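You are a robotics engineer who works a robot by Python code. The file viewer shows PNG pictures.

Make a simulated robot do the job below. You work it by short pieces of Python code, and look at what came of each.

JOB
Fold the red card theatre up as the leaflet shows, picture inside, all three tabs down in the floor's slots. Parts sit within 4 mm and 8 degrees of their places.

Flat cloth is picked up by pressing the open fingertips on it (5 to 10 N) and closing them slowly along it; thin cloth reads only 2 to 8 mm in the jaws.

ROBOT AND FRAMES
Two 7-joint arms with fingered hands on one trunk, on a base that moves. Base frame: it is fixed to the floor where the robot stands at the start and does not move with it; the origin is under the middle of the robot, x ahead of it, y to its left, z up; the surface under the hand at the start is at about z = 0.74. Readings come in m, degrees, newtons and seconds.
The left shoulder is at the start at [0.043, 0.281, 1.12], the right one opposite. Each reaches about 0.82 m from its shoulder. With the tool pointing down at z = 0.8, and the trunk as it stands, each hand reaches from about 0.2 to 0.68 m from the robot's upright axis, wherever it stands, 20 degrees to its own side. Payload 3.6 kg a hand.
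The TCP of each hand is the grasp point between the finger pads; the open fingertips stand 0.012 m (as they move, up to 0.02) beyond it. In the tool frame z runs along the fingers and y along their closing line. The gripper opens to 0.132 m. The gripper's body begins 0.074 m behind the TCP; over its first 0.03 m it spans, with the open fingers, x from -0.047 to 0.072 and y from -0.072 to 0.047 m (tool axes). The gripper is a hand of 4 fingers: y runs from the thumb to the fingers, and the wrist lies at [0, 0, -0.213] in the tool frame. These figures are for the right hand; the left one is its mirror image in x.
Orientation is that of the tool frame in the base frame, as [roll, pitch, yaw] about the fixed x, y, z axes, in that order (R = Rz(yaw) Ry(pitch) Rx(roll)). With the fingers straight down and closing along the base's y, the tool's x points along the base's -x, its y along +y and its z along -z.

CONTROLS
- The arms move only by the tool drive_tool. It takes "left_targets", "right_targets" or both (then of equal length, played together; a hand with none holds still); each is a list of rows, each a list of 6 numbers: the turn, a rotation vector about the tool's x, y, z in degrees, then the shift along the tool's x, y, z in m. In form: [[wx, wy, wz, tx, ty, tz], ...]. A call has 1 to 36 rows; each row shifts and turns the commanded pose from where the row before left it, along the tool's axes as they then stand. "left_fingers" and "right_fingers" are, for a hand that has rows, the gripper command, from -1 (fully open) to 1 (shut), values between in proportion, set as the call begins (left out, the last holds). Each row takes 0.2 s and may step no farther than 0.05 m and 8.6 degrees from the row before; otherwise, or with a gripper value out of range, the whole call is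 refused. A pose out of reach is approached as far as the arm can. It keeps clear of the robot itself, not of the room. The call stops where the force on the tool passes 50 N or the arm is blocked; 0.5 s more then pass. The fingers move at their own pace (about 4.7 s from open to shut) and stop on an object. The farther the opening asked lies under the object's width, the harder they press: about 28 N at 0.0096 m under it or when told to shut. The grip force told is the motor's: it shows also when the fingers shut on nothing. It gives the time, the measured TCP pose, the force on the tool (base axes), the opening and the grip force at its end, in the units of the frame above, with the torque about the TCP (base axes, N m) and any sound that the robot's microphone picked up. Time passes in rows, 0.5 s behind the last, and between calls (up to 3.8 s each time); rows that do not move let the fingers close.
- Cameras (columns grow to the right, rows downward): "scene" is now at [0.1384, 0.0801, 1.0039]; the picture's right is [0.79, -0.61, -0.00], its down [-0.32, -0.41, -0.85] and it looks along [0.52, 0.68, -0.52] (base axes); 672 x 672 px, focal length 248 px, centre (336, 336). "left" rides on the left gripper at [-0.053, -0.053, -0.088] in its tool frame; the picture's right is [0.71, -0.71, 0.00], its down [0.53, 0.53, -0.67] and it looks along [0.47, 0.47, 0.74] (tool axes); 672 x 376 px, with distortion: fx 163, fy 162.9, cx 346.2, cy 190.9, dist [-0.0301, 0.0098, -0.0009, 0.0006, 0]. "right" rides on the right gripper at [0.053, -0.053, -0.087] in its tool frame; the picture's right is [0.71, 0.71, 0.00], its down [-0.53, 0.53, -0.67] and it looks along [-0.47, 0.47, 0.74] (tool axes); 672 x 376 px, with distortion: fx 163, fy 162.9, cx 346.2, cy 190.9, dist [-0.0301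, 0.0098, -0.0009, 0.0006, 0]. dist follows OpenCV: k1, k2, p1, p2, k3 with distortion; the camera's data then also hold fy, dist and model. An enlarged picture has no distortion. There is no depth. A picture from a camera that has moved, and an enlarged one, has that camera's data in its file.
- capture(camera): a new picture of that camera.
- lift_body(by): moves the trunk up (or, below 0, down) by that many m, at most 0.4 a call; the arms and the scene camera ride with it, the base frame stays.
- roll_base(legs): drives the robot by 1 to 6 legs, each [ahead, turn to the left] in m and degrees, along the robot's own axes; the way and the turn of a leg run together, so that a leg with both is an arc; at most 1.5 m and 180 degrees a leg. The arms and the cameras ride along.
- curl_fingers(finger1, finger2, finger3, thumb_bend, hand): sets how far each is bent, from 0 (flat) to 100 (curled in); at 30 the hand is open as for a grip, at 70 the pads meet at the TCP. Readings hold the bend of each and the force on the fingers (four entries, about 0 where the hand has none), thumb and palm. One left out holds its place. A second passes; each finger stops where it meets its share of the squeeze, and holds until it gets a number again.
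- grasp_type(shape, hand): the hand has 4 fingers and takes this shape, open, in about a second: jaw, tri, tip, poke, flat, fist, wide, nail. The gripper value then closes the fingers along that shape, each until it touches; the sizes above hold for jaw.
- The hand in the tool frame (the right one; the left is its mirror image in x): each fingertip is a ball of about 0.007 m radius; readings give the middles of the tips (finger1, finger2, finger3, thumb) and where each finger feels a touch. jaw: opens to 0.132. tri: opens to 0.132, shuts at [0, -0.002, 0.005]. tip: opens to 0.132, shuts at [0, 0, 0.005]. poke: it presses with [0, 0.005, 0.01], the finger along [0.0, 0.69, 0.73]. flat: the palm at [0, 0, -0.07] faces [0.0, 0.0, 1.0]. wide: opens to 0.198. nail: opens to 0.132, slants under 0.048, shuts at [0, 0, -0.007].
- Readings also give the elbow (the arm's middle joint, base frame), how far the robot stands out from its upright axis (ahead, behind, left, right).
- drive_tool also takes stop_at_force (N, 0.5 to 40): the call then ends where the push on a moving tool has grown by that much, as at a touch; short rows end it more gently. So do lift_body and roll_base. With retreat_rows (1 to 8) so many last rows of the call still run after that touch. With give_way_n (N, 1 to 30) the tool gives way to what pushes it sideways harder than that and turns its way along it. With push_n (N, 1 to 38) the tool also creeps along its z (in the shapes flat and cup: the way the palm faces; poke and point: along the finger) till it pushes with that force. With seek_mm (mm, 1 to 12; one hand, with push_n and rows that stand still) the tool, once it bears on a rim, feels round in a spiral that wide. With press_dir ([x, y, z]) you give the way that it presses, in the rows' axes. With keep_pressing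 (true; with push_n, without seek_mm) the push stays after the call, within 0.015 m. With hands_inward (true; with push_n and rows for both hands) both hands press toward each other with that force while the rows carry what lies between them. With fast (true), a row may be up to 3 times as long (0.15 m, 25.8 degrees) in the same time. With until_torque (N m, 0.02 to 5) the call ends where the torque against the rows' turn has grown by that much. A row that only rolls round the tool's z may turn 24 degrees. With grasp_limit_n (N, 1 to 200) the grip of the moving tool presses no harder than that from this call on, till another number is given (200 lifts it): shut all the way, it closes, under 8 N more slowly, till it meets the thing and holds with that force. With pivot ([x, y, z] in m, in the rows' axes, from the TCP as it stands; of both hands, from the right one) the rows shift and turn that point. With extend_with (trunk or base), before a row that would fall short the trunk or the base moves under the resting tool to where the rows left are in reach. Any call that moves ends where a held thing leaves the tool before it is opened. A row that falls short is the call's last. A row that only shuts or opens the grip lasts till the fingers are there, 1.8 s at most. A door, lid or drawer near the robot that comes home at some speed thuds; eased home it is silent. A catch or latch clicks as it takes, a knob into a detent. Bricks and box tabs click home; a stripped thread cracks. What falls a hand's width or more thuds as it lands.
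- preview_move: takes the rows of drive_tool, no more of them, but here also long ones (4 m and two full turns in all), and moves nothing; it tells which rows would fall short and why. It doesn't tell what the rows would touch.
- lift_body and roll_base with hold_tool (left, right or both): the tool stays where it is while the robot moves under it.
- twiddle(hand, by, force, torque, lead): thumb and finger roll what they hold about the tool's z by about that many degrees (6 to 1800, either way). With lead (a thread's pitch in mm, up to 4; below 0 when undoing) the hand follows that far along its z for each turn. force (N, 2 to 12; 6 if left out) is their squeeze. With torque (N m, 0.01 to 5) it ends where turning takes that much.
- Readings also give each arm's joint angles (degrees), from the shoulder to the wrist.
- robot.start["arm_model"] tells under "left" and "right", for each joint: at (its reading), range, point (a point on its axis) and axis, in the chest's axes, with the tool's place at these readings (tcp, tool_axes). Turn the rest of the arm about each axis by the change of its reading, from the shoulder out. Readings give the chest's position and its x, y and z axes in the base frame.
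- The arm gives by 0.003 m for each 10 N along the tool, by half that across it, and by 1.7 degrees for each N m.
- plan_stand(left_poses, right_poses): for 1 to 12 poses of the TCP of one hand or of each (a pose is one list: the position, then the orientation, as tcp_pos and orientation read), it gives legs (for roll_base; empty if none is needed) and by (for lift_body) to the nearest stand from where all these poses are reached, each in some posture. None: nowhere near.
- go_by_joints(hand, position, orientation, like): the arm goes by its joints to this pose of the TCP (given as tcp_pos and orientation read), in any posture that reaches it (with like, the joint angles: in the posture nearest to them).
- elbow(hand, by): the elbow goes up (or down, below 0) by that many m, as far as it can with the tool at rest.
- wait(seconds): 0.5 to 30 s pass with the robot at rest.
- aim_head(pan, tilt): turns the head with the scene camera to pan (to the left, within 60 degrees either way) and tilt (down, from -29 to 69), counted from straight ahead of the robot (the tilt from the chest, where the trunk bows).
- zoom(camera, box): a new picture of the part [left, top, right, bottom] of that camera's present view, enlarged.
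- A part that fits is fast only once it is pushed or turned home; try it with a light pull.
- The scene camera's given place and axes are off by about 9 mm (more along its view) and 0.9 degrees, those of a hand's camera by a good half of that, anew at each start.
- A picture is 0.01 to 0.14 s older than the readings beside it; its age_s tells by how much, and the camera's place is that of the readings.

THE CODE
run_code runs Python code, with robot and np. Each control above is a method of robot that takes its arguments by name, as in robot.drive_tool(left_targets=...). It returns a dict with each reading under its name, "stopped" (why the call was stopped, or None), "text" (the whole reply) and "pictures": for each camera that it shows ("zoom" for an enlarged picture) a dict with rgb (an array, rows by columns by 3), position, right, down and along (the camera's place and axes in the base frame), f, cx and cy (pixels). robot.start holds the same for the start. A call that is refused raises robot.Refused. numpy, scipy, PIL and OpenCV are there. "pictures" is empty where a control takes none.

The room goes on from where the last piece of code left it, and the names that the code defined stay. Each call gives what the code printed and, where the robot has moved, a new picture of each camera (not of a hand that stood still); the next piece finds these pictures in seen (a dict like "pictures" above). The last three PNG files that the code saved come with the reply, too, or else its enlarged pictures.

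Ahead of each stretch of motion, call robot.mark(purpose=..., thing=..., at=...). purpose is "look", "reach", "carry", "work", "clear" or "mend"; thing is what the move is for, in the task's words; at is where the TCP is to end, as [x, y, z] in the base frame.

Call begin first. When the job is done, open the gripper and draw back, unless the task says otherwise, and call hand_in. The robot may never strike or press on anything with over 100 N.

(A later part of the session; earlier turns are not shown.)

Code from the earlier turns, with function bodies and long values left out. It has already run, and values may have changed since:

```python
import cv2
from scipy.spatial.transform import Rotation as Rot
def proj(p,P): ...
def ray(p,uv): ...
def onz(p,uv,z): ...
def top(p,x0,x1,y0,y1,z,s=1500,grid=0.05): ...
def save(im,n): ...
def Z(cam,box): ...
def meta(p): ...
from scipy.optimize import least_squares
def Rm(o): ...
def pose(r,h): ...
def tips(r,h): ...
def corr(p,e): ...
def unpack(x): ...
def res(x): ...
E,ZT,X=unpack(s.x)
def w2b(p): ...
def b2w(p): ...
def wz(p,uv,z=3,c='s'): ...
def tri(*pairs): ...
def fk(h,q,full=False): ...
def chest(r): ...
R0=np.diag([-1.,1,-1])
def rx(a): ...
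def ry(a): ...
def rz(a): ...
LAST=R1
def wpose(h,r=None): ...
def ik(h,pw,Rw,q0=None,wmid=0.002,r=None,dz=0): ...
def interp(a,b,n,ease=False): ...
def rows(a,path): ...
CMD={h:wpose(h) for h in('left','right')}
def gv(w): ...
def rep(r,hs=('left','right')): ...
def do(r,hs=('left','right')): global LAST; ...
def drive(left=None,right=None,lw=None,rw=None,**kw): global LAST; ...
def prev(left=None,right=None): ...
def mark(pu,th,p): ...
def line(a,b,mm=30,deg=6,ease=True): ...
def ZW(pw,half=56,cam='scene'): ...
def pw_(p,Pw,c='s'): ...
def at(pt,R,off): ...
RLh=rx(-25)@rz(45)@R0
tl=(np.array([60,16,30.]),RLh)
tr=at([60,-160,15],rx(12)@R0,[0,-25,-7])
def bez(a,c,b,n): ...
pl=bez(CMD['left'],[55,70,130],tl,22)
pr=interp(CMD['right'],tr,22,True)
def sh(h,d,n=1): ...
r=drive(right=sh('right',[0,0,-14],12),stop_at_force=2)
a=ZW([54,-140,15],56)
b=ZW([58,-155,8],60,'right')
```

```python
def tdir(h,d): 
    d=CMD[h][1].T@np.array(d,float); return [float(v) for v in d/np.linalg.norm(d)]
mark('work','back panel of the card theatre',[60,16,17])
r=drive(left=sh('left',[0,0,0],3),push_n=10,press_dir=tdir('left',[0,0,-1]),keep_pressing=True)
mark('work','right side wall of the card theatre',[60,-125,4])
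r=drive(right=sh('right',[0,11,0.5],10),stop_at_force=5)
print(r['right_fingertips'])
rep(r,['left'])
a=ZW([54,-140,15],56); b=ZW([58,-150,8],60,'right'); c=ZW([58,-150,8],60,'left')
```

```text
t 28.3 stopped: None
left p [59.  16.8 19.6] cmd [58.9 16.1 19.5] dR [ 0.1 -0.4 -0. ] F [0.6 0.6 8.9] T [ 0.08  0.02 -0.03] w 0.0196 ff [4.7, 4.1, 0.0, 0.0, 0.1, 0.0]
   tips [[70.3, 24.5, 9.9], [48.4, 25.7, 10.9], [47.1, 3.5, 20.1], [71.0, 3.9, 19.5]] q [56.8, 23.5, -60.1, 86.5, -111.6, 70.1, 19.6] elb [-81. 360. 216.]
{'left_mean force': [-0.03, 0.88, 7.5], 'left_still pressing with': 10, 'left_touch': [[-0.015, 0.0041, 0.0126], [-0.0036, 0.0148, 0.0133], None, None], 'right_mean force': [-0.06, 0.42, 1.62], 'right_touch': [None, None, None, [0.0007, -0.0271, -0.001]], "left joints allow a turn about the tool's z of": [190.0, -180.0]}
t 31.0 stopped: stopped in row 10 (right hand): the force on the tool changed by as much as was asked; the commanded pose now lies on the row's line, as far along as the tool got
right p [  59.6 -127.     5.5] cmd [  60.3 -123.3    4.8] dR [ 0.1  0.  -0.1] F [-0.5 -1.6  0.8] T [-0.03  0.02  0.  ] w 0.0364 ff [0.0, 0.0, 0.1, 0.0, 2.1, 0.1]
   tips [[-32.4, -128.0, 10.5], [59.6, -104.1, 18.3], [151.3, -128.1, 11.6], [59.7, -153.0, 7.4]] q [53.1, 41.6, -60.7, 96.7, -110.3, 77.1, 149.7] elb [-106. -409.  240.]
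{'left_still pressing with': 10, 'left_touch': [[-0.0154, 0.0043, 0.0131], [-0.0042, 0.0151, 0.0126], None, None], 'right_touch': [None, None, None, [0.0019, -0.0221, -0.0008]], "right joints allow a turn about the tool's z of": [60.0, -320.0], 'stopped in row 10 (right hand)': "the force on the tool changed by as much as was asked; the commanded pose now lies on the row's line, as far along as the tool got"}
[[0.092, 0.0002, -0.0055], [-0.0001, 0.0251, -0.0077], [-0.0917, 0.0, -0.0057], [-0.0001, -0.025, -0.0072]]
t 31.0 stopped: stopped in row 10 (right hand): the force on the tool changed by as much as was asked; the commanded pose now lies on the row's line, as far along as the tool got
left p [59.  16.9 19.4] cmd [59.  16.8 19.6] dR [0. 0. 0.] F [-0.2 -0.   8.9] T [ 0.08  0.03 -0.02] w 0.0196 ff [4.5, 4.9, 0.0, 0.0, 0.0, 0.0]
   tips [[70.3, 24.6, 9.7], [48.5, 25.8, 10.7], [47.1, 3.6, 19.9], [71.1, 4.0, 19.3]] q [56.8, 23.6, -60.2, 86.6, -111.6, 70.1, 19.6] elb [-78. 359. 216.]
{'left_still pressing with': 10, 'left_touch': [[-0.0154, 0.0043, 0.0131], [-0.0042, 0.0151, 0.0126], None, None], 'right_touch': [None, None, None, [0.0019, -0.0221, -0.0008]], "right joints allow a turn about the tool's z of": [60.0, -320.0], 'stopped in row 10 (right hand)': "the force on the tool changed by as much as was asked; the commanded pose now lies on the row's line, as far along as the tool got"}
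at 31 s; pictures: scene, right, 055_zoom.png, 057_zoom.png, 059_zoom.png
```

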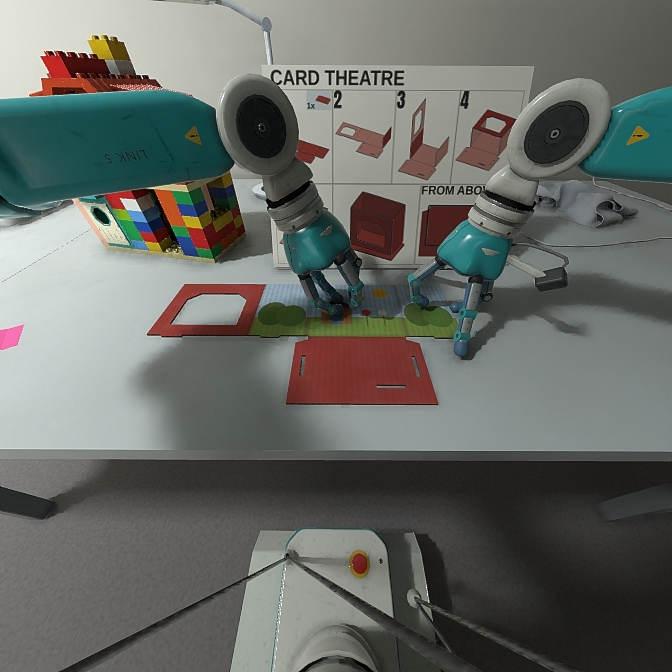

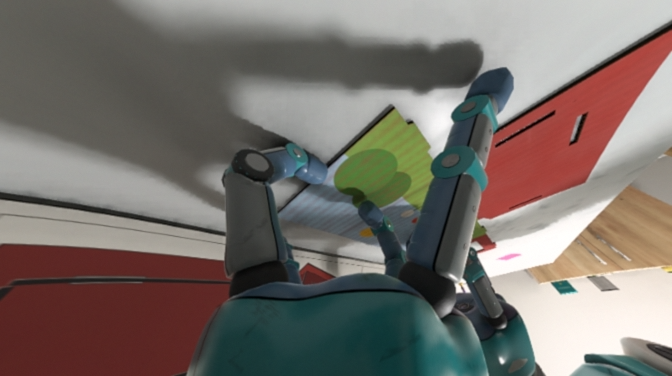

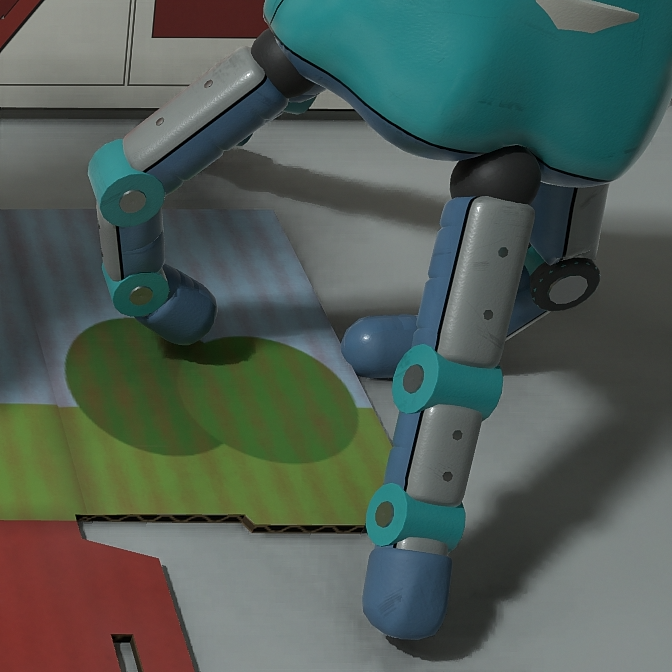

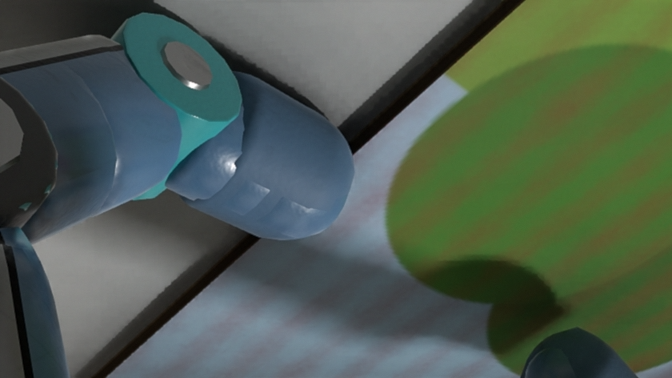

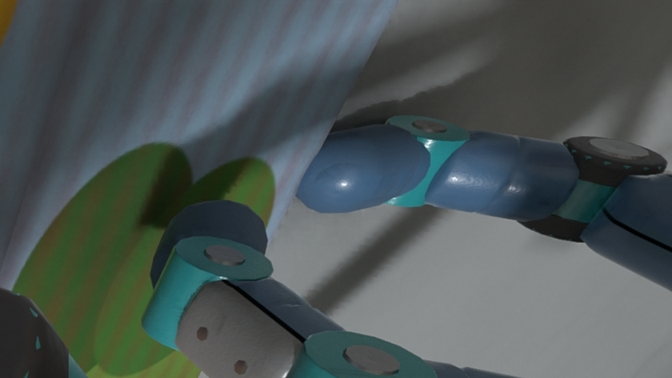

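```python
TB=np.array([0,-25,-7.2])
b0=CMD['right'][0]+CMD['right'][1]@TB; Rr=CMD['right'][1]
path=[at(b0+[0,0.3,-0.5],Rr,TB)]*3+[at(b0+[0,0.3,z],rx(a)@Rr,TB) for a,z in[(3,-0.4),(6,0),(9,0.7),(12,1.6),(15,3),(18,4.6),(20,6.5),(22,8.5)]]
mark('work','right side wall of the card theatre',path[-1][0])
r=drive(right=path,push_n=6,press_dir=tdir('right',[0,1,-0.2]))
rep(r,['left'])
a=ZW([54,-120,15],56); b=ZW([58,-150,12],60,'right'); c=ZW([58,-150,12],60,'left')
```

```text
t 33.7 stopped: None
right p [  59.9 -127.4   22.5] cmd [  59.6 -127.9   23.9] dR [-0.6  0.1 -0.1] F [ 0.6 -7.5  0.3] T [-0.11 -0.03  0.04] w 0.0361 ff [0.0, 0.0, 0.0, 0.0, 7.0, 0.1]
   tips [[-32.1, -130.0, 26.9], [60.0, -110.7, 42.8], [151.6, -130.8, 27.6], [59.9, -151.4, 14.9]] q [42.9, 47.2, -50.1, 97.1, -96.0, 64.2, 133.7] elb [-149. -446.  223.]
{'left_still pressing with': 10, 'left_touch': [[-0.0164, 0.0043, 0.0136], [-0.0046, 0.0158, 0.0133], None, None], 'right_touch': [None, None, None, [0.0024, -0.0197, -0.001]], "right joints allow a turn about the tool's z of": [40.0, -300.0]}
t 33.7 stopped: None
left p [59.4 17.1 20.1] cmd [59.  16.8 19.6] dR [0.1 0.2 0. ] F [ 0.2  3.6 12. ] T [ 0.13  0.05 -0.02] w 0.0201 ff [3.7, 7.3, 0.0, 0.1, 0.0, 0.1]
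   tips [[72.1, 26.4, 10.1], [47.2, 26.4, 10.3], [47.5, 3.8, 20.6], [71.5, 4.2, 20.0]] q [56.9, 23.6, -60.1, 86.5, -111.5, 70.3, 19.6] elb [-80. 360. 217.]
{'left_still pressing with': 10, 'left_touch': [[-0.0164, 0.0043, 0.0136], [-0.0046, 0.0158, 0.0133], None, None], 'right_touch': [None, None, None, [0.0024, -0.0197, -0.001]], "right joints allow a turn about the tool's z of": [40.0, -300.0]}
at 34 s; pictures: scene, right, 063_zoom.png, 065_zoom.png, 067_zoom.png
```

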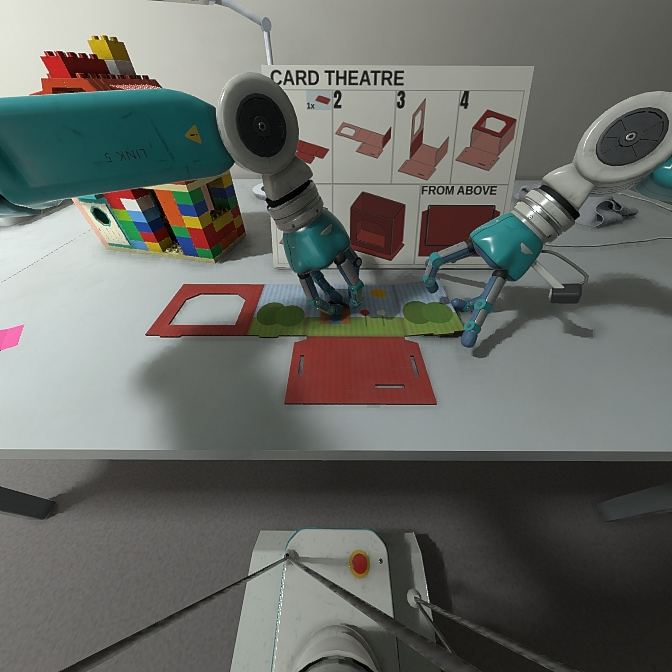

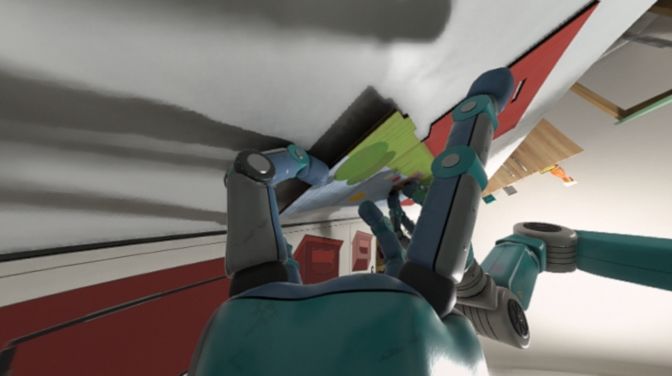

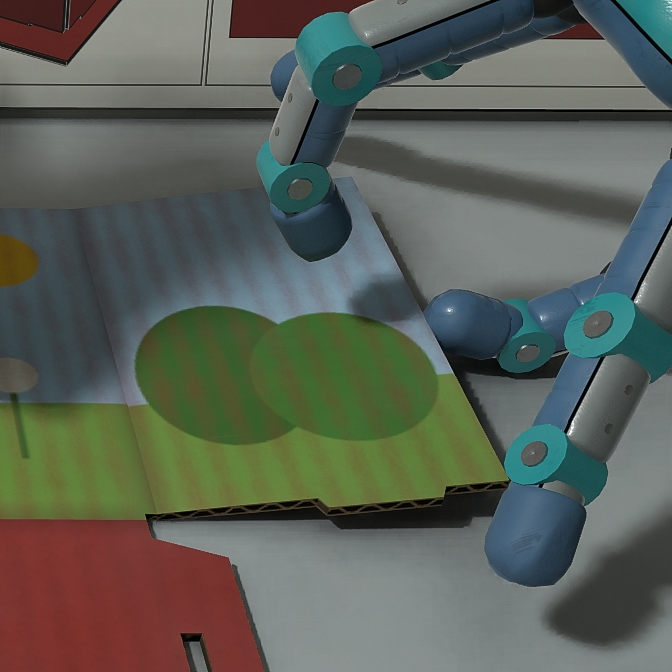

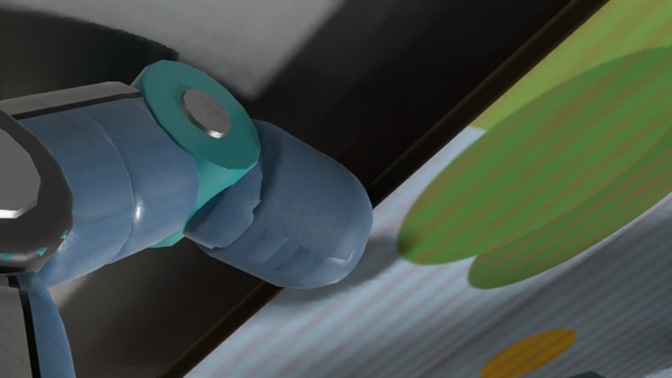

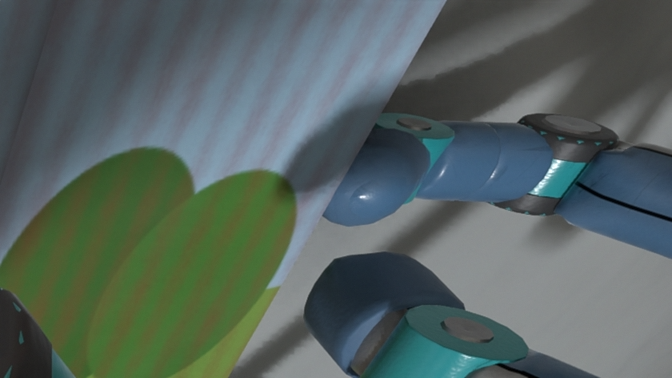

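```python
def eR(t): t=np.radians(t); return np.array([0,-np.cos(t),np.sin(t)])
def nR(t): t=np.radians(t); return np.array([0,np.sin(t),np.cos(t)])
HR_=np.array([59.9,-68.5,1.45]); Rr=CMD['right'][1]
def ballR(t,roll=0):
    if t<=32: return HR_+84*eR(t)+(1.45-7*np.radians(t-8.2))*nR(t)
    return HR_+77*eR(t)-1.45*nR(t)+7*eR(32-roll)
path=[at(ballR(t),Rr,TB) for t in [10,12.5,15.5,19,23,27,31,35,39,43,47,50,52]]
mark('work','right side wall of the card theatre',path[-1][0])
r=drive(right=path,push_n=4,press_dir=tdir('right',-eR(28)))
rep(r,['left'])
a=ZW([40,-90,25],56); b=ZW([58,-120,60],60,'right'); c=ZW([58,-100,40],90,'left')
```

```text
t 36.7 stopped: None
right p [ 59.2 -91.7  70.5] cmd [ 59.9 -98.2  72.7] dR [ 0.5 -0.  -0.1] F [-0.2  0.3 -0.1] T [-0.01 -0.02 -0.01] w 0.0357 ff [0.1, 0.1, 0.1, 0.0, 0.2, 0.0]
   tips [[-30.9, -93.6, 73.7], [59.3, -75.1, 90.9], [150.8, -95.3, 75.6], [59.2, -115.6, 62.7]] q [48.2, 45.6, -49.5, 101.3, -96.3, 67.3, 142.4] elb [-123. -435.  237.]
{'left_still pressing with': 10, 'left_touch': [[-0.0164, 0.0039, 0.0128], [-0.004, 0.0161, 0.013], None, None], "right joints allow a turn about the tool's z of": [30.0, -310.0]}
t 36.7 stopped: None
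left p [59.8 16.9 20. ] cmd [59.  16.8 19.6] dR [ 0.1  0.1 -0.1] F [-0.4  2.2  9.4] T [ 0.11 -0.    0.  ] w 0.0201 ff [4.6, 5.1, 0.1, 0.0, 0.0, 0.0]
   tips [[72.6, 26.1, 10.0], [47.7, 26.2, 10.1], [47.9, 3.6, 20.5], [71.9, 4.0, 19.9]] q [57.0, 23.5, -60.1, 86.4, -111.5, 70.2, 19.5] elb [-80. 360. 219.]
{'left_still pressing with': 10, 'left_touch': [[-0.0164, 0.0039, 0.0128], [-0.004, 0.0161, 0.013], None, None], "right joints allow a turn about the tool's z of": [30.0, -310.0]}
at 37 s; pictures: scene, right, 071_zoom.png, 073_zoom.png, 075_zoom.png
```

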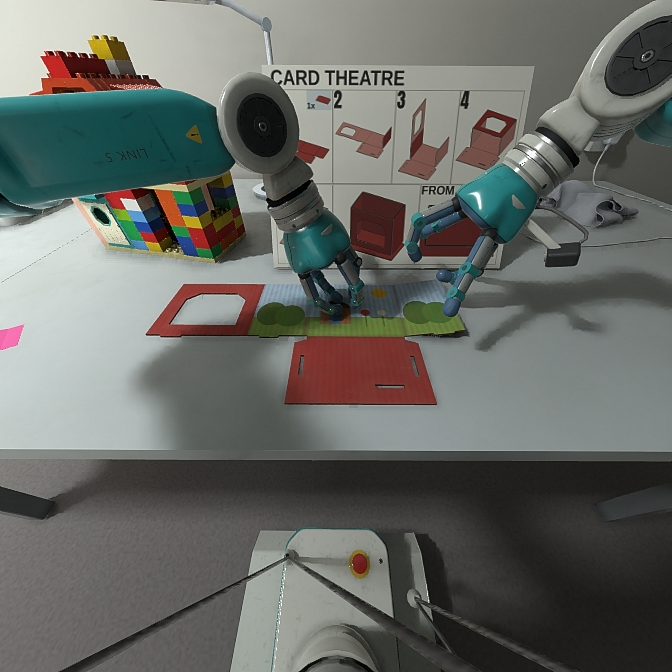

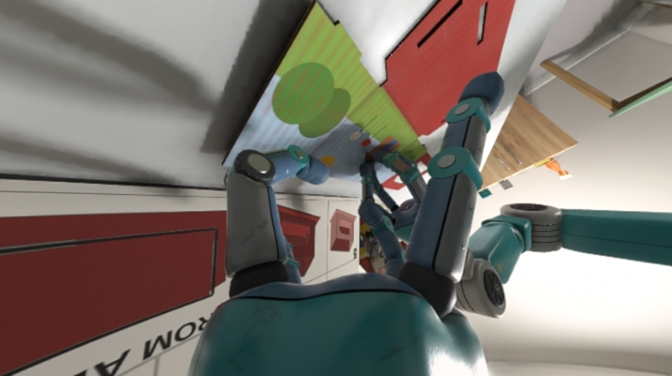

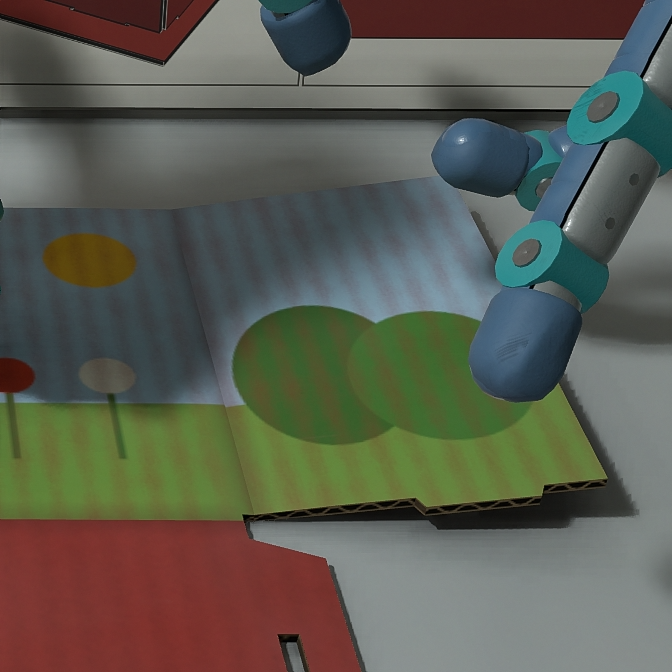

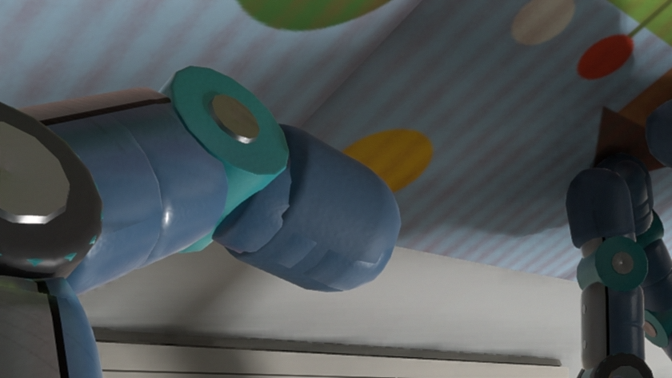

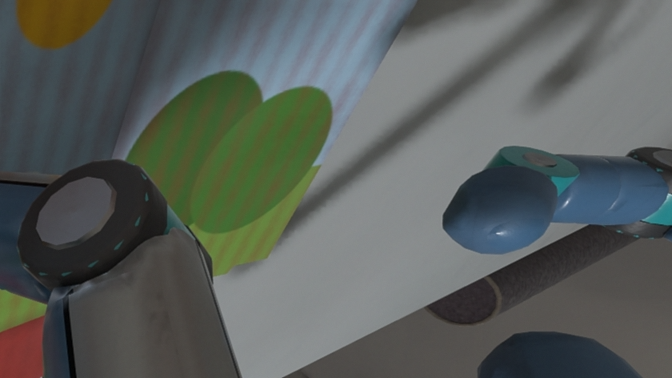

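```python
T2=1.45; HH=125.2
OUT=dict(floor=[(0,67),(-5.4,67.5),(-11.8,83.2),(-101.7,83.2),(-101.7,-83.2),(-11.8,-83.2),(-5.4,-67.5),(0,-67)],
 back=[(0,67),(0,-67),(2.3,-70),(HH,-70),(HH,70),(2.3,70)],
 R=[(2.3,0),(2.3,36),(-0.8,37.3),(-0.8,63),(2.3,64.2),(2.3,78.3),(HH,78.3),(HH,0)],
 L=[(2.3,0),(2.3,36),(-0.8,37.3),(-0.8,63),(2.3,64.2),(2.3,80.1),(HH,80.1),(HH,0)],
 F=[(2.3,0),(2.3,88.8),(-0.8,90.6),(-0.8,119),(2.3,120.5),(2.3,140.3),(HH,140.3),(HH,0)])
HOLES=dict(floor=[[(-33.6,67.7),(-33.6,72.4),(-65.4,72.4),(-65.4,67.7)],[(-33.6,-67.8),(-33.6,-72.5),(-65.4,-72.5),(-65.4,-67.8)],[(-77.3,-18.2),(-77.3,-52.2),(-82,-52.2),(-82,-18.2)]],
 F=[[(22.5,22.2),(82.5,22.2),(98.4,39),(98.4,101.4),(82.5,118.3),(22.5,118.3)]])
ST=dict(x=0,y=1.5,yaw=0,R=8.5,L=0,F=0,B=0,z=0,roll=0,pitch=0)
def cp_(st,part,x,s,n=0):
    # n>0: inner (picture) face
    if part in('floor','back'): p=np.array([x,s,n],float)
    elif part=='R': p=np.array([x,-70,0])+rx(-st['R'])@[0,-s,n]
    elif part=='L': p=np.array([x,70,0])+rx(st['L'])@[0,s,n]
    else: p=np.array([x,70,0])+rx(st['L'])@([0,80.1,0]+rx(st['F'])@[0,s,n])
    if part!='floor': p=ry(-st['B'])@p
    return rz(st['yaw'])@ry(st['pitch'])@rx(st['roll'])@p+[st['x'],st['y'],T2+st['z']]
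def fit(obsl,free,st=None):
    st=dict(st or ST)
    def f(v):
        s_=dict(st,**dict(zip(free,v)))
        return np.concatenate([pw_(p,cp_(s_,*pt),c)-uv for c,p,L_ in obsl for pt,uv in L_])
    s=least_squares(f,[st[k] for k in free]); st.update(dict(zip(free,[float(v) for v in s.x])))
    print({k:round(v,2) for k,v in st.items()},'res',s.fun.round(1)); return st
def overlay(p,c='s',st=None,name='ov.png',k=1.5):
    st=st or ST; im=cv2.resize(p['rgb'],None,fx=k,fy=k,interpolation=cv2.INTER_CUBIC)
    for part,o in OUT.items():
        for poly in [o]+HOLES.get(part,[]):
            for n,col in((T2,(255,255,0)),(-T2,(0,255,255))):
                uv=(pw_(p,np.array([cp_(st,part,x,s,n) for x,s in poly]),c)+.5)*k-.5
                cv2.polylines(im,[(np.clip(uv,-1e4,1e4)*16).astype(np.int32)],True,col,1,cv2.LINE_AA,4)
    save(im,name)
ST=fit([('s',a,[(('floor',0,-67,T2),(244,520)),(('floor',-11.8,-83.2,T2),(326,558)),(('floor',-33.6,-67.8,T2),(278,633)),(('back',100.3,-44,T2),(90,260)),(('back',51.3,-42.4,T2),(107,376)),(('R',2.3,78.3,T2),(606,479)),(('R',-0.8,63,T2),(540,496)),(('R',2.3,36,T2),(415,498))])],['x','y','yaw','R'])
overlay(a)
print(cp_(ST,'R',60,78.3,-T2))
```

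```text
{'x': 0.1, 'y': 1.46, 'yaw': 0.47, 'R': 7.94, 'L': 0, 'F': 0, 'B': 0, 'z': 0, 'roll': 0, 'pitch': 0} res [-0.5  0.2  0.1 -0.1  0.1 -0.2 -0.7  0.2 -0.1 -0.9  0.7  0.6  1.1 -0.1 -0.9 -0.2]
[  61.3059 -145.7894   10.8337]
at 37 s; pictures: ov.png
```

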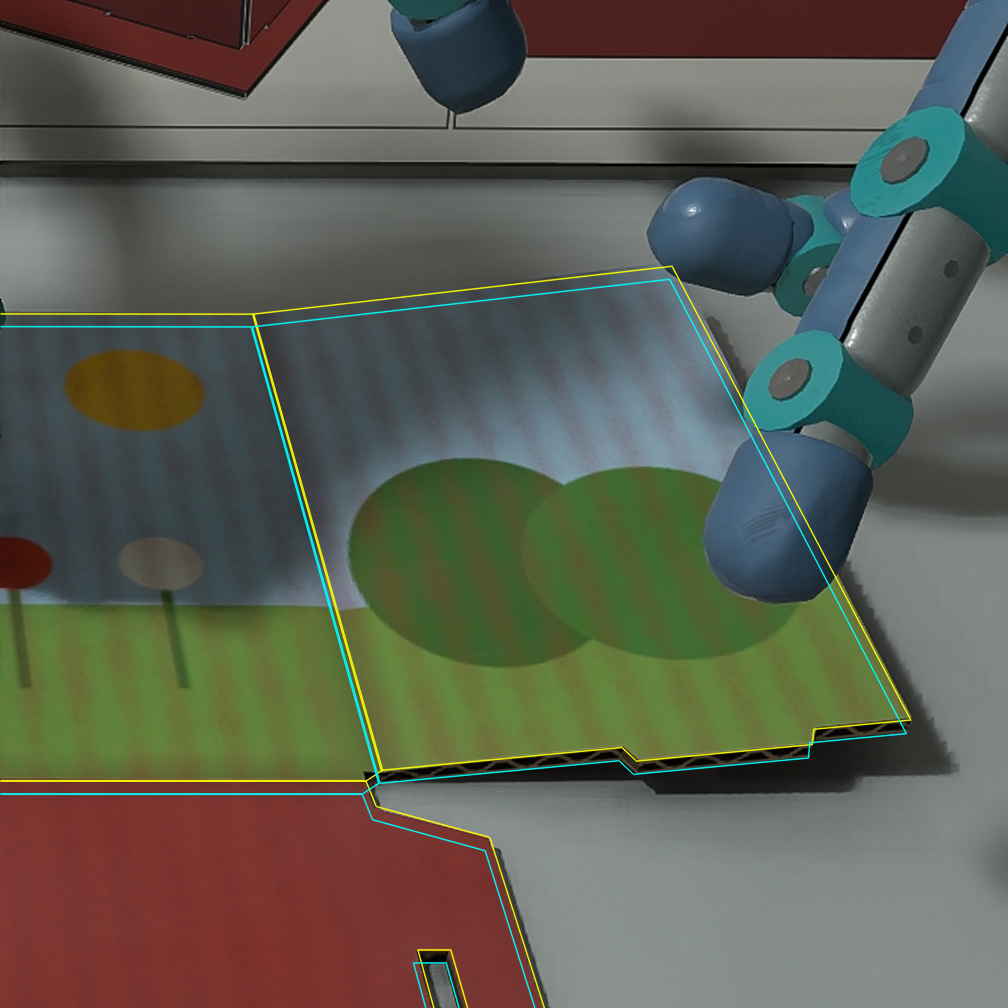

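```python
def ballpath(h,off,pts,Rs):
    return [at(p,R,off) for p,R in zip(pts,Rs)]
def cubic(a,c1,c2,b,n,ease=True):
    out=[]; rv=Rot.from_matrix(a[1].T@b[1]).as_rotvec()
    for i in range(1,n+1):
        t=i/n
        if ease: t=0.4*t+0.6*(3*t*t-2*t**3)
        out.append(((1-t)**3*np.array(a[0])+3*t*(1-t)**2*np.array(c1,float)+3*t*t*(1-t)*np.array(c2,float)+t**3*np.array(b[0]),a[1]@Rot.from_rotvec(rv*min(1,t*1.15)).as_matrix()))
    return out
def offp(h,off): return (CMD[h][0]+CMD[h][1]@np.array(off,float),CMD[h][1])
def viaoff(path,off): return [at(p,R,off) for p,R in path]
R12=rx(12)@R0
path=viaoff(cubic(offp('right',TB),[60,-160,55],[60,-168,9],([60,-155,8.2],R12),10),TB)
mark('mend','right side wall of the card theatre',path[-1][0])
r=drive(right=path)
a=ZW([40,-110,15],56); print(pw_(a,b2w(tips(r,'right'))[3]))
b=ZW([58,-150,10],60,'right')
```

```text
t 39.2 stopped: None
right p [  60.8 -128.1    5.7] cmd [  60.  -129.     6.4] dR [ 0.1 -0.1 -0.1] F [1.  0.1 0.4] T [-0.01 -0.01  0.  ] w 0.0357 ff [0.0, 0.1, 0.0, 0.1, 0.0, 0.0]
   tips [[-29.2, -128.9, 9.7], [60.9, -105.2, 18.5], [151.3, -129.7, 10.2], [60.9, -153.2, 7.3]] q [53.2, 42.1, -60.6, 96.5, -109.6, 77.0, 149.2] elb [-107. -410.  242.]
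{'left_still pressing with': 10, 'left_touch': [[-0.0155, 0.0044, 0.0132], [-0.0041, 0.016, 0.0131], None, None], "right joints allow a turn about the tool's z of": [60.0, -320.0]}
[473.7061 305.4831]
at 39 s; pictures: scene, right, 079_zoom.png, 081_zoom.png
```

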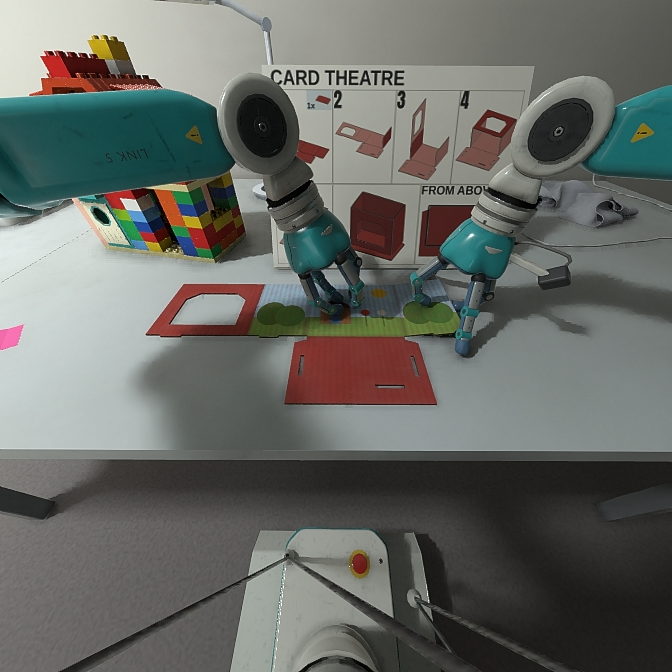

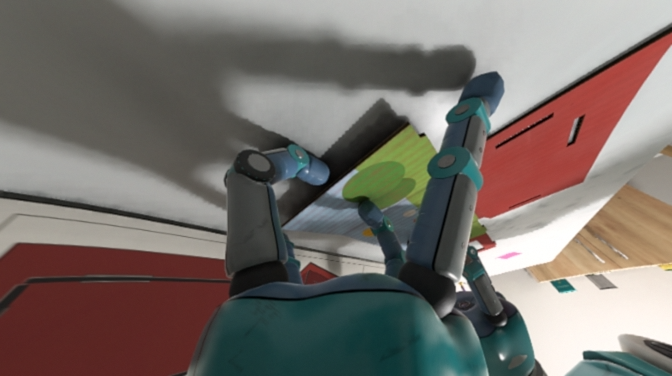

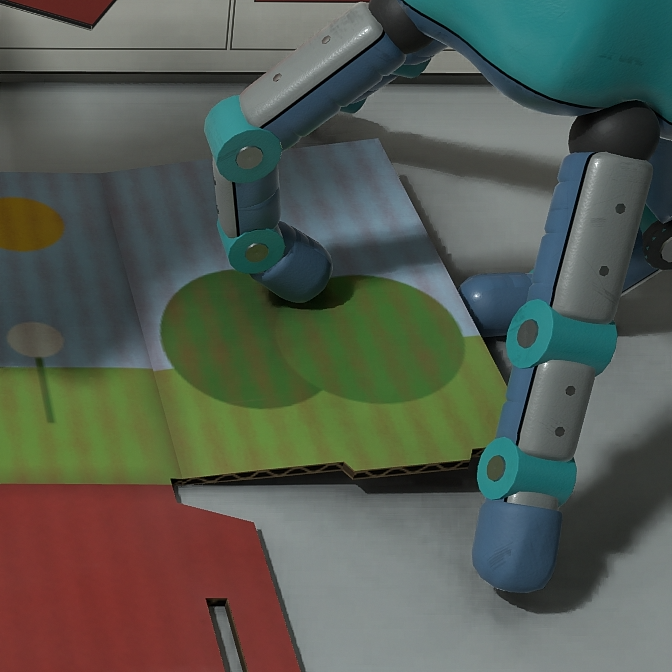

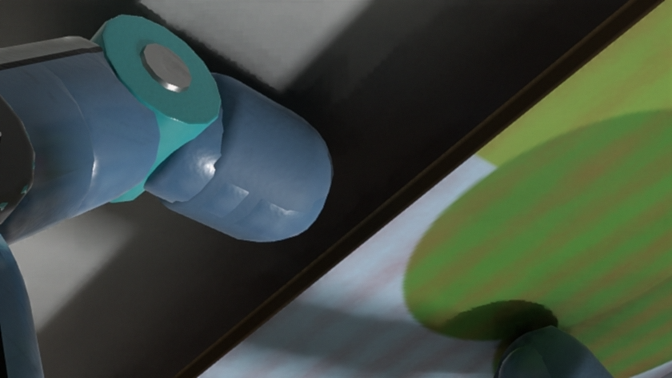

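```python
Hh=cp_(ST,'R',60,0,0); Hh[0]=60
def polR(r_,ph): return Hh+r_*eR(ph)
prof=[(84.2,4.6,12),(83.0,6.5,13),(82.2,10,14),(81.2,15,16),(80,21,18),(78.5,28,21),(77,36,24),(75.5,44,27),(74,52,30),(72.5,60,33),(71.5,67,36),(71,73,38),(70.5,78,39),(70.5,81,40),(70.5,82.5,40)]
path=[at(polR(r_,ph),rx(t)@R0,TB) for r_,ph,t in prof]; path+=[path[-1]]*3
mark('work','right side wall of the card theatre',path[-1][0])
r=drive(right=path); rep(r,['left'])
a=ZW([30,-60,40],56); print(pw_(a,b2w(tips(r,'right'))[3]))
b=ZW([58,-70,60],90,'right'); c=ZW([58,-70,40],110,'left')
```

```text
t 43.0 stopped: None
right p [ 60.9 -54.7  81.5] cmd [ 60.  -53.5  81.9] dR [ 0.4 -0.1  0.3] F [ 0.5 -1.1  0. ] T [-0.    0.03 -0.01] w 0.0362 ff [0.0, 0.1, 0.0, 0.0, 1.1, 0.0]
   tips [[-29.1, -57.9, 84.6], [60.9, -40.6, 103.7], [151.4, -57.5, 84.7], [61.2, -78.4, 70.3]] q [47.6, 41.3, -47.8, 99.9, -95.2, 64.7, 141.6] elb [-123. -415.  219.]
{'left_mean force': [-0.47, 1.46, 9.54], 'left_still pressing with': 10, 'left_touch': [[-0.0143, 0.0039, 0.0127], [-0.0036, 0.015, 0.0128], None, None], 'right_mean force': [0.98, -1.33, -0.04], 'right_touch': [None, None, None, [0.0012, -0.0208, 0.0001]], "right joints allow a turn about the tool's z of": [30.0, -310.0]}
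t 43.0 stopped: None
left p [60.  16.9 19. ] cmd [59.  16.8 19.6] dR [0.  0.1 0.1] F [-0.4  1.8  9.7] T [ 0.08  0.05 -0.03] w 0.0199 ff [3.0, 6.7, 0.0, 0.0, 0.1, 0.1]
   tips [[71.8, 25.1, 9.5], [49.1, 24.9, 10.0], [48.2, 3.6, 19.5], [72.1, 4.0, 18.9]] q [56.8, 23.6, -60.1, 86.4, -111.5, 70.1, 19.5] elb [-80. 358. 217.]
{'left_mean force': [-0.47, 1.46, 9.54], 'left_still pressing with': 10, 'left_touch': [[-0.0143, 0.0039, 0.0127], [-0.0036, 0.015, 0.0128], None, None], 'right_mean force': [0.98, -1.33, -0.04], 'right_touch': [None, None, None, [0.0012, -0.0208, 0.0001]], "right joints allow a turn about the tool's z of": [30.0, -310.0]}
[417.9437 144.1653]
at 43 s; pictures: scene, right, 085_zoom.png, 087_zoom.png, 089_zoom.png
```

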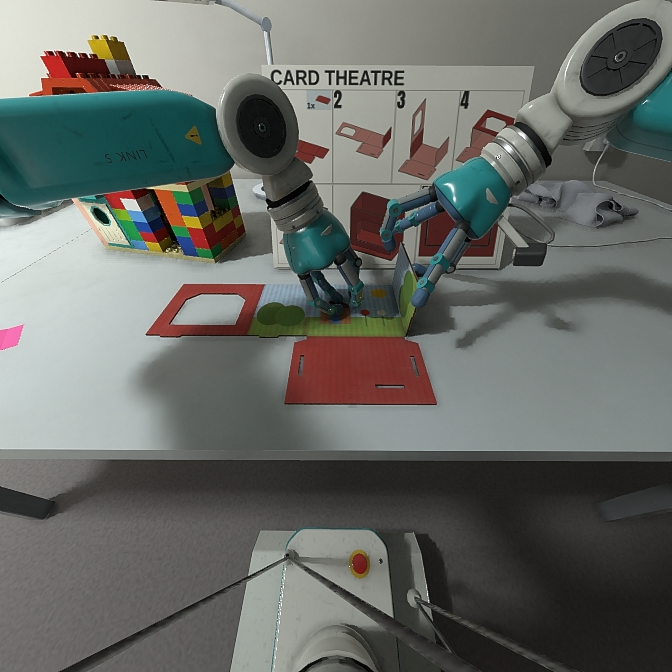

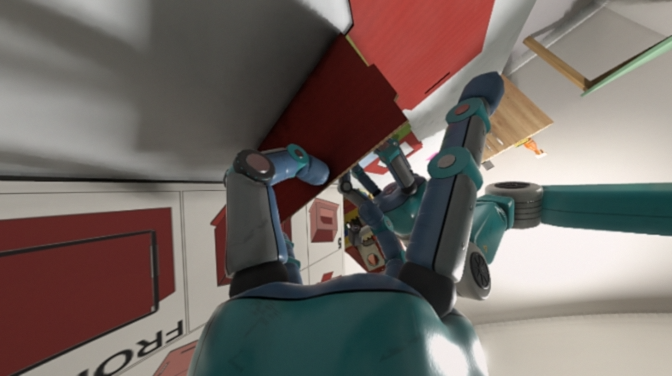

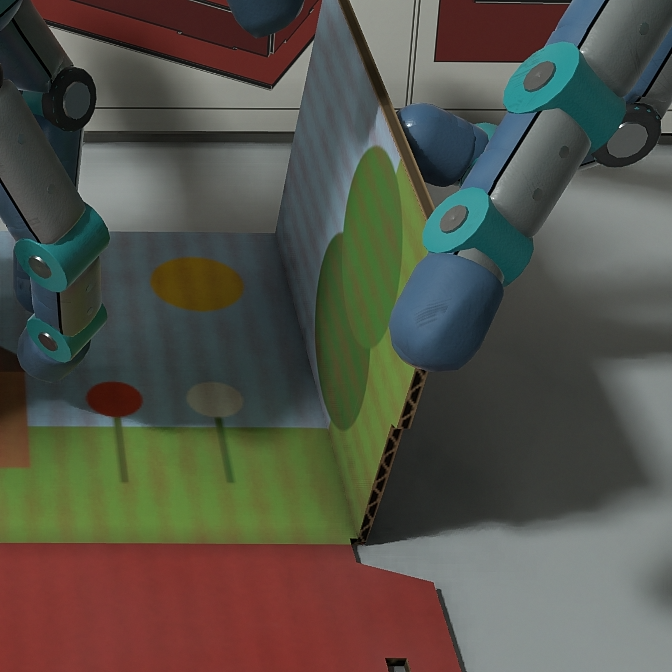

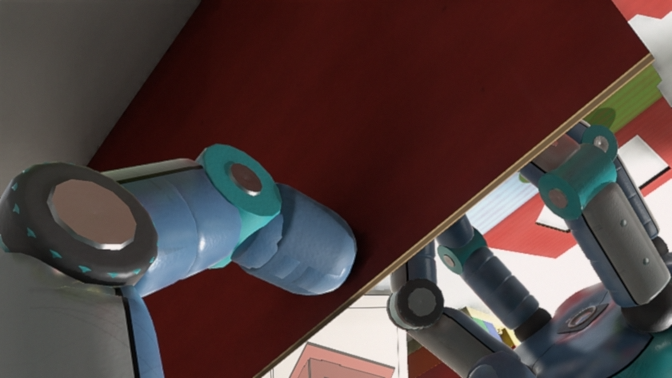

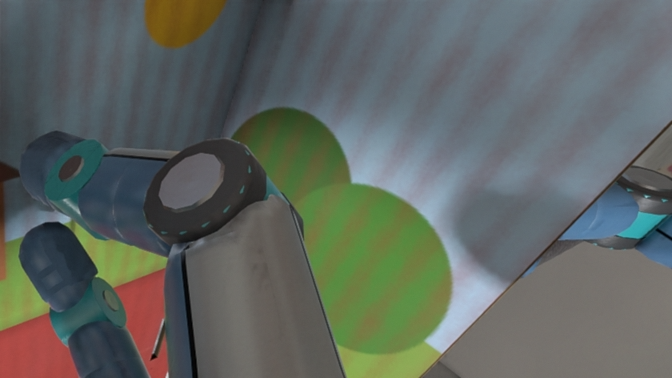

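```python
def fit(obsl,free,st=None):
    st=dict(st or ST)
    def f(v):
        s_=dict(st,**dict(zip(free,v))); o=[]
        for c,p,L_ in obsl:
            for it in L_:
                if len(it)==2: o+=list(pw_(p,cp_(s_,*it[0]),c)-it[1])
                else:
                    A=pw_(p,cp_(s_,*it[0]),c);B=pw_(p,cp_(s_,*it[1]),c); d=(B-A)/np.linalg.norm(B-A); q=np.array(it[2])-A; o.append(d[0]*q[1]-d[1]*q[0])
        return np.array(o)
    s=least_squares(f,[st[k] for k in free]); st.update(dict(zip(free,[float(v) for v in s.x])))
    print({k:round(v,2) for k,v in st.items()},'res',s.fun.round(1)); return st
Re=(('R',2.3,78.3,T2),('R',HH,78.3,T2))
ST=fit([('s',a,[(('floor',0,-67,T2),(351,544)),(('floor',-11.8,-83.2,T2),(433,582)),(('floor',-33.6,-67.8,T2),(385,658)),(('back',100.3,-44,T2),(197,284)),(('back',51.3,-42.4,T2),(215,399)),(('R',2.3,36,T2),(391,425)),Re+((337,0),),Re+((426,219),)])],['x','y','yaw','R'])
path=[at(polR(70.5,ph),rx(40)@R0,TB) for ph in (80,76,72,69,68)]
mark('work','right side wall of the card theatre',path[-1][0])
r=drive(right=path)
a=ZW([30,-60,50],56)
```

```text
{'x': -0.63, 'y': 3.9, 'yaw': 6.97, 'R': -4.2, 'L': 0, 'F': 0, 'B': 0, 'z': 0, 'roll': 0, 'pitch': 0} res [-17.9 -20.9 -15.5 -28.3  -2.  -26.5 -52.2  -7.5 -35.7  -9.4  96.7  86.    9.5 -34.5]
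t 44.3 stopped: None
right p [ 60.9 -71.2  78.7] cmd [ 60.  -70.7  77.4] dR [ 0.3 -0.1  0.1] F [ 0.8 -0.6  0.3] T [0. 0. 0.] w 0.0361 ff [0.1, 0.0, 0.0, 0.1, 0.7, 0.0]
   tips [[-29.1, -74.2, 81.8], [60.9, -57.1, 100.8], [151.4, -74.4, 81.9], [60.7, -94.3, 67.7]] q [46.2, 43.2, -47.0, 100.1, -93.8, 64.7, 139.3] elb [-130. -425.  225.]
{'left_still pressing with': 10, 'left_touch': [[-0.0156, 0.004, 0.0132], [-0.0034, 0.0152, 0.0132], None, None], 'right_touch': [None, None, None, [0.0024, -0.019, -0.0012]], "right joints allow a turn about the tool's z of": [30.0, -310.0]}
at 44 s; pictures: scene, right, 093_zoom.png
```

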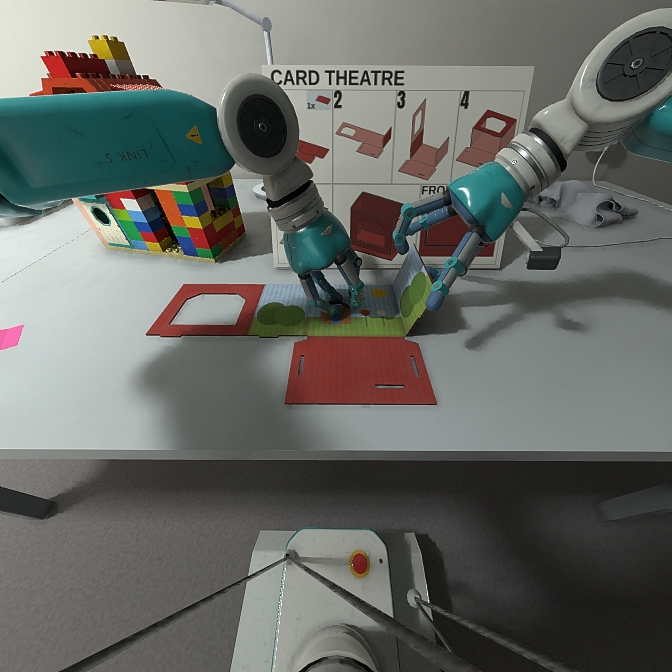

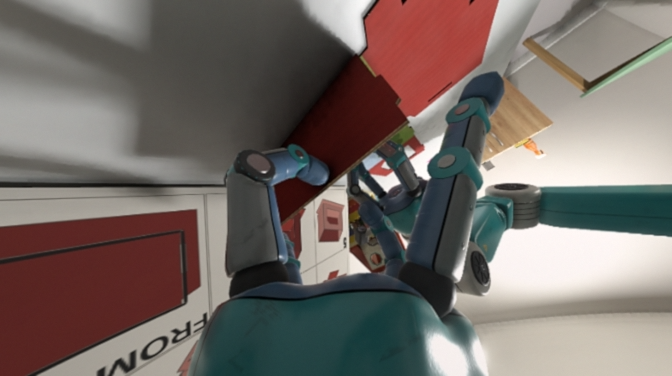

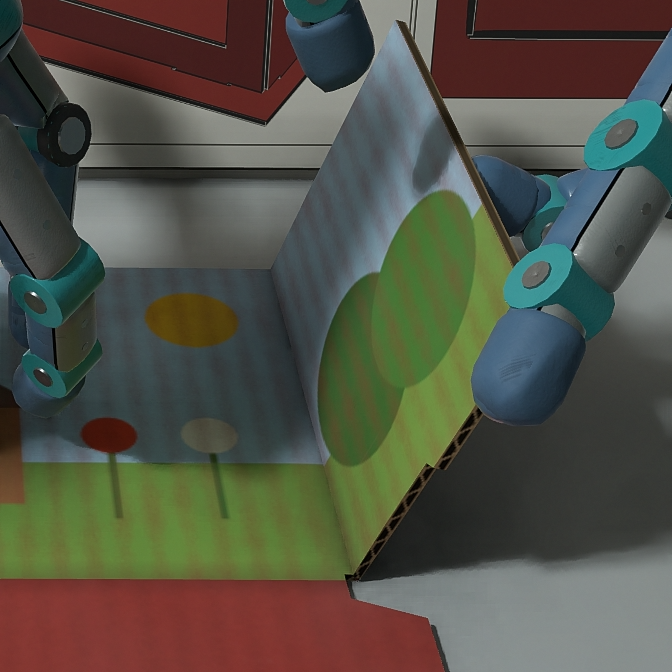

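```python
ST.update(x=0,y=1.5,yaw=.5,R=75)
ST=fit([('s',a,[(('floor',0,-67,T2),(345,580)),(('floor',-11.8,-83.2,T2),(428,618)),(('back',100.3,-44,T2),(191.5,320)),(('back',51.3,-42.4,T2),(209.5,436)),(('R',2.3,36,T2),(426,464)),(('R',HH,78.3,T2),(397,20)),Re+((511,266),)])],['x','y','yaw','R'])
prof=[(71,42),(77,47),(84,52),(91,57),(98,61),(104,64),(108,65),(110,65),(110,65),(110,65)]
path=[at(polR(70.5,ph),rx(t)@R0,TB) for ph,t in prof]
prev(None,path)
mark('work','right side wall of the card theatre',path[-1][0])
r=drive(right=path); a0=ZW([30,-60,50],56)
path=[at(polR(70.5,ph),rx(65)@R0,TB) for ph in (107,101,94,87,80,74,70,69)]
r=drive(right=path)
a=ZW([30,-60,50],56)
```

```text
{'x': 0.25, 'y': 1.54, 'yaw': 0.17, 'R': 75.03, 'L': 0, 'F': 0, 'B': 0, 'z': 0, 'roll': 0, 'pitch': 0} res [-0.   0.7 -0.6  0.8  1.1  0.4 -0.1 -0.7 -0.7 -0.4 -1.  -0.3 -1.5]
every row is in reach
right 
t 46.4 stopped: None
right p [ 59.2 -27.7  88.9] cmd [ 60.  -26.8  87.3] dR [ 0.2 -0.  -0.2] F [ 0.9 -1.5  0.1] T [-0.02  0.02 -0.02] w 0.0357 ff [0.0, 0.1, 0.0, 0.0, 0.9, 0.0]
   tips [[-30.8, -31.3, 90.7], [59.3, -24.2, 115.0], [149.7, -32.3, 90.3], [58.9, -44.0, 69.2]] q [35.4, 35.2, -38.5, 93.5, -78.8, 55.0, 118.6] elb [-165. -403.  165.]
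{'left_mean force': [-0.63, 2.6, 9.52], 'left_still pressing with': 10, 'left_touch': [[-0.0141, 0.0041, 0.0129], [-0.0038, 0.0161, 0.0126], None, None], 'right_mean force': [0.3, -0.81, 0.23], 'right_touch': [None, None, None, [0.0002, -0.0236, -0.0001]], "right joints allow a turn about the tool's z of": [150.0, -290.0]}
t 48.2 stopped: None
right p [ 60.  -76.3  87.8] cmd [ 60.  -76.2  86.9] dR [ 0.2 -0.1 -0.2] F [ 0.3 -1.1 -0.6] T [ 0.   -0.02 -0.03] w 0.0358 ff [0.1, 0.0, 0.1, 0.0, 0.3, 0.0]
   tips [[-30.0, -79.8, 89.4], [60.1, -72.8, 113.9], [150.5, -80.9, 89.3], [60.0, -92.4, 67.4]] q [32.4, 40.1, -34.9, 93.5, -73.4, 58.7, 113.2] elb [-180. -429.  171.]
{'left_still pressing with': 10, 'left_touch': [[-0.0154, 0.0041, 0.0127], [-0.0043, 0.0159, 0.0134], None, None], "right joints allow a turn about the tool's z of": [150.0, -280.0]}
at 48 s; pictures: scene, right, 098_zoom.png, 101_zoom.png
```

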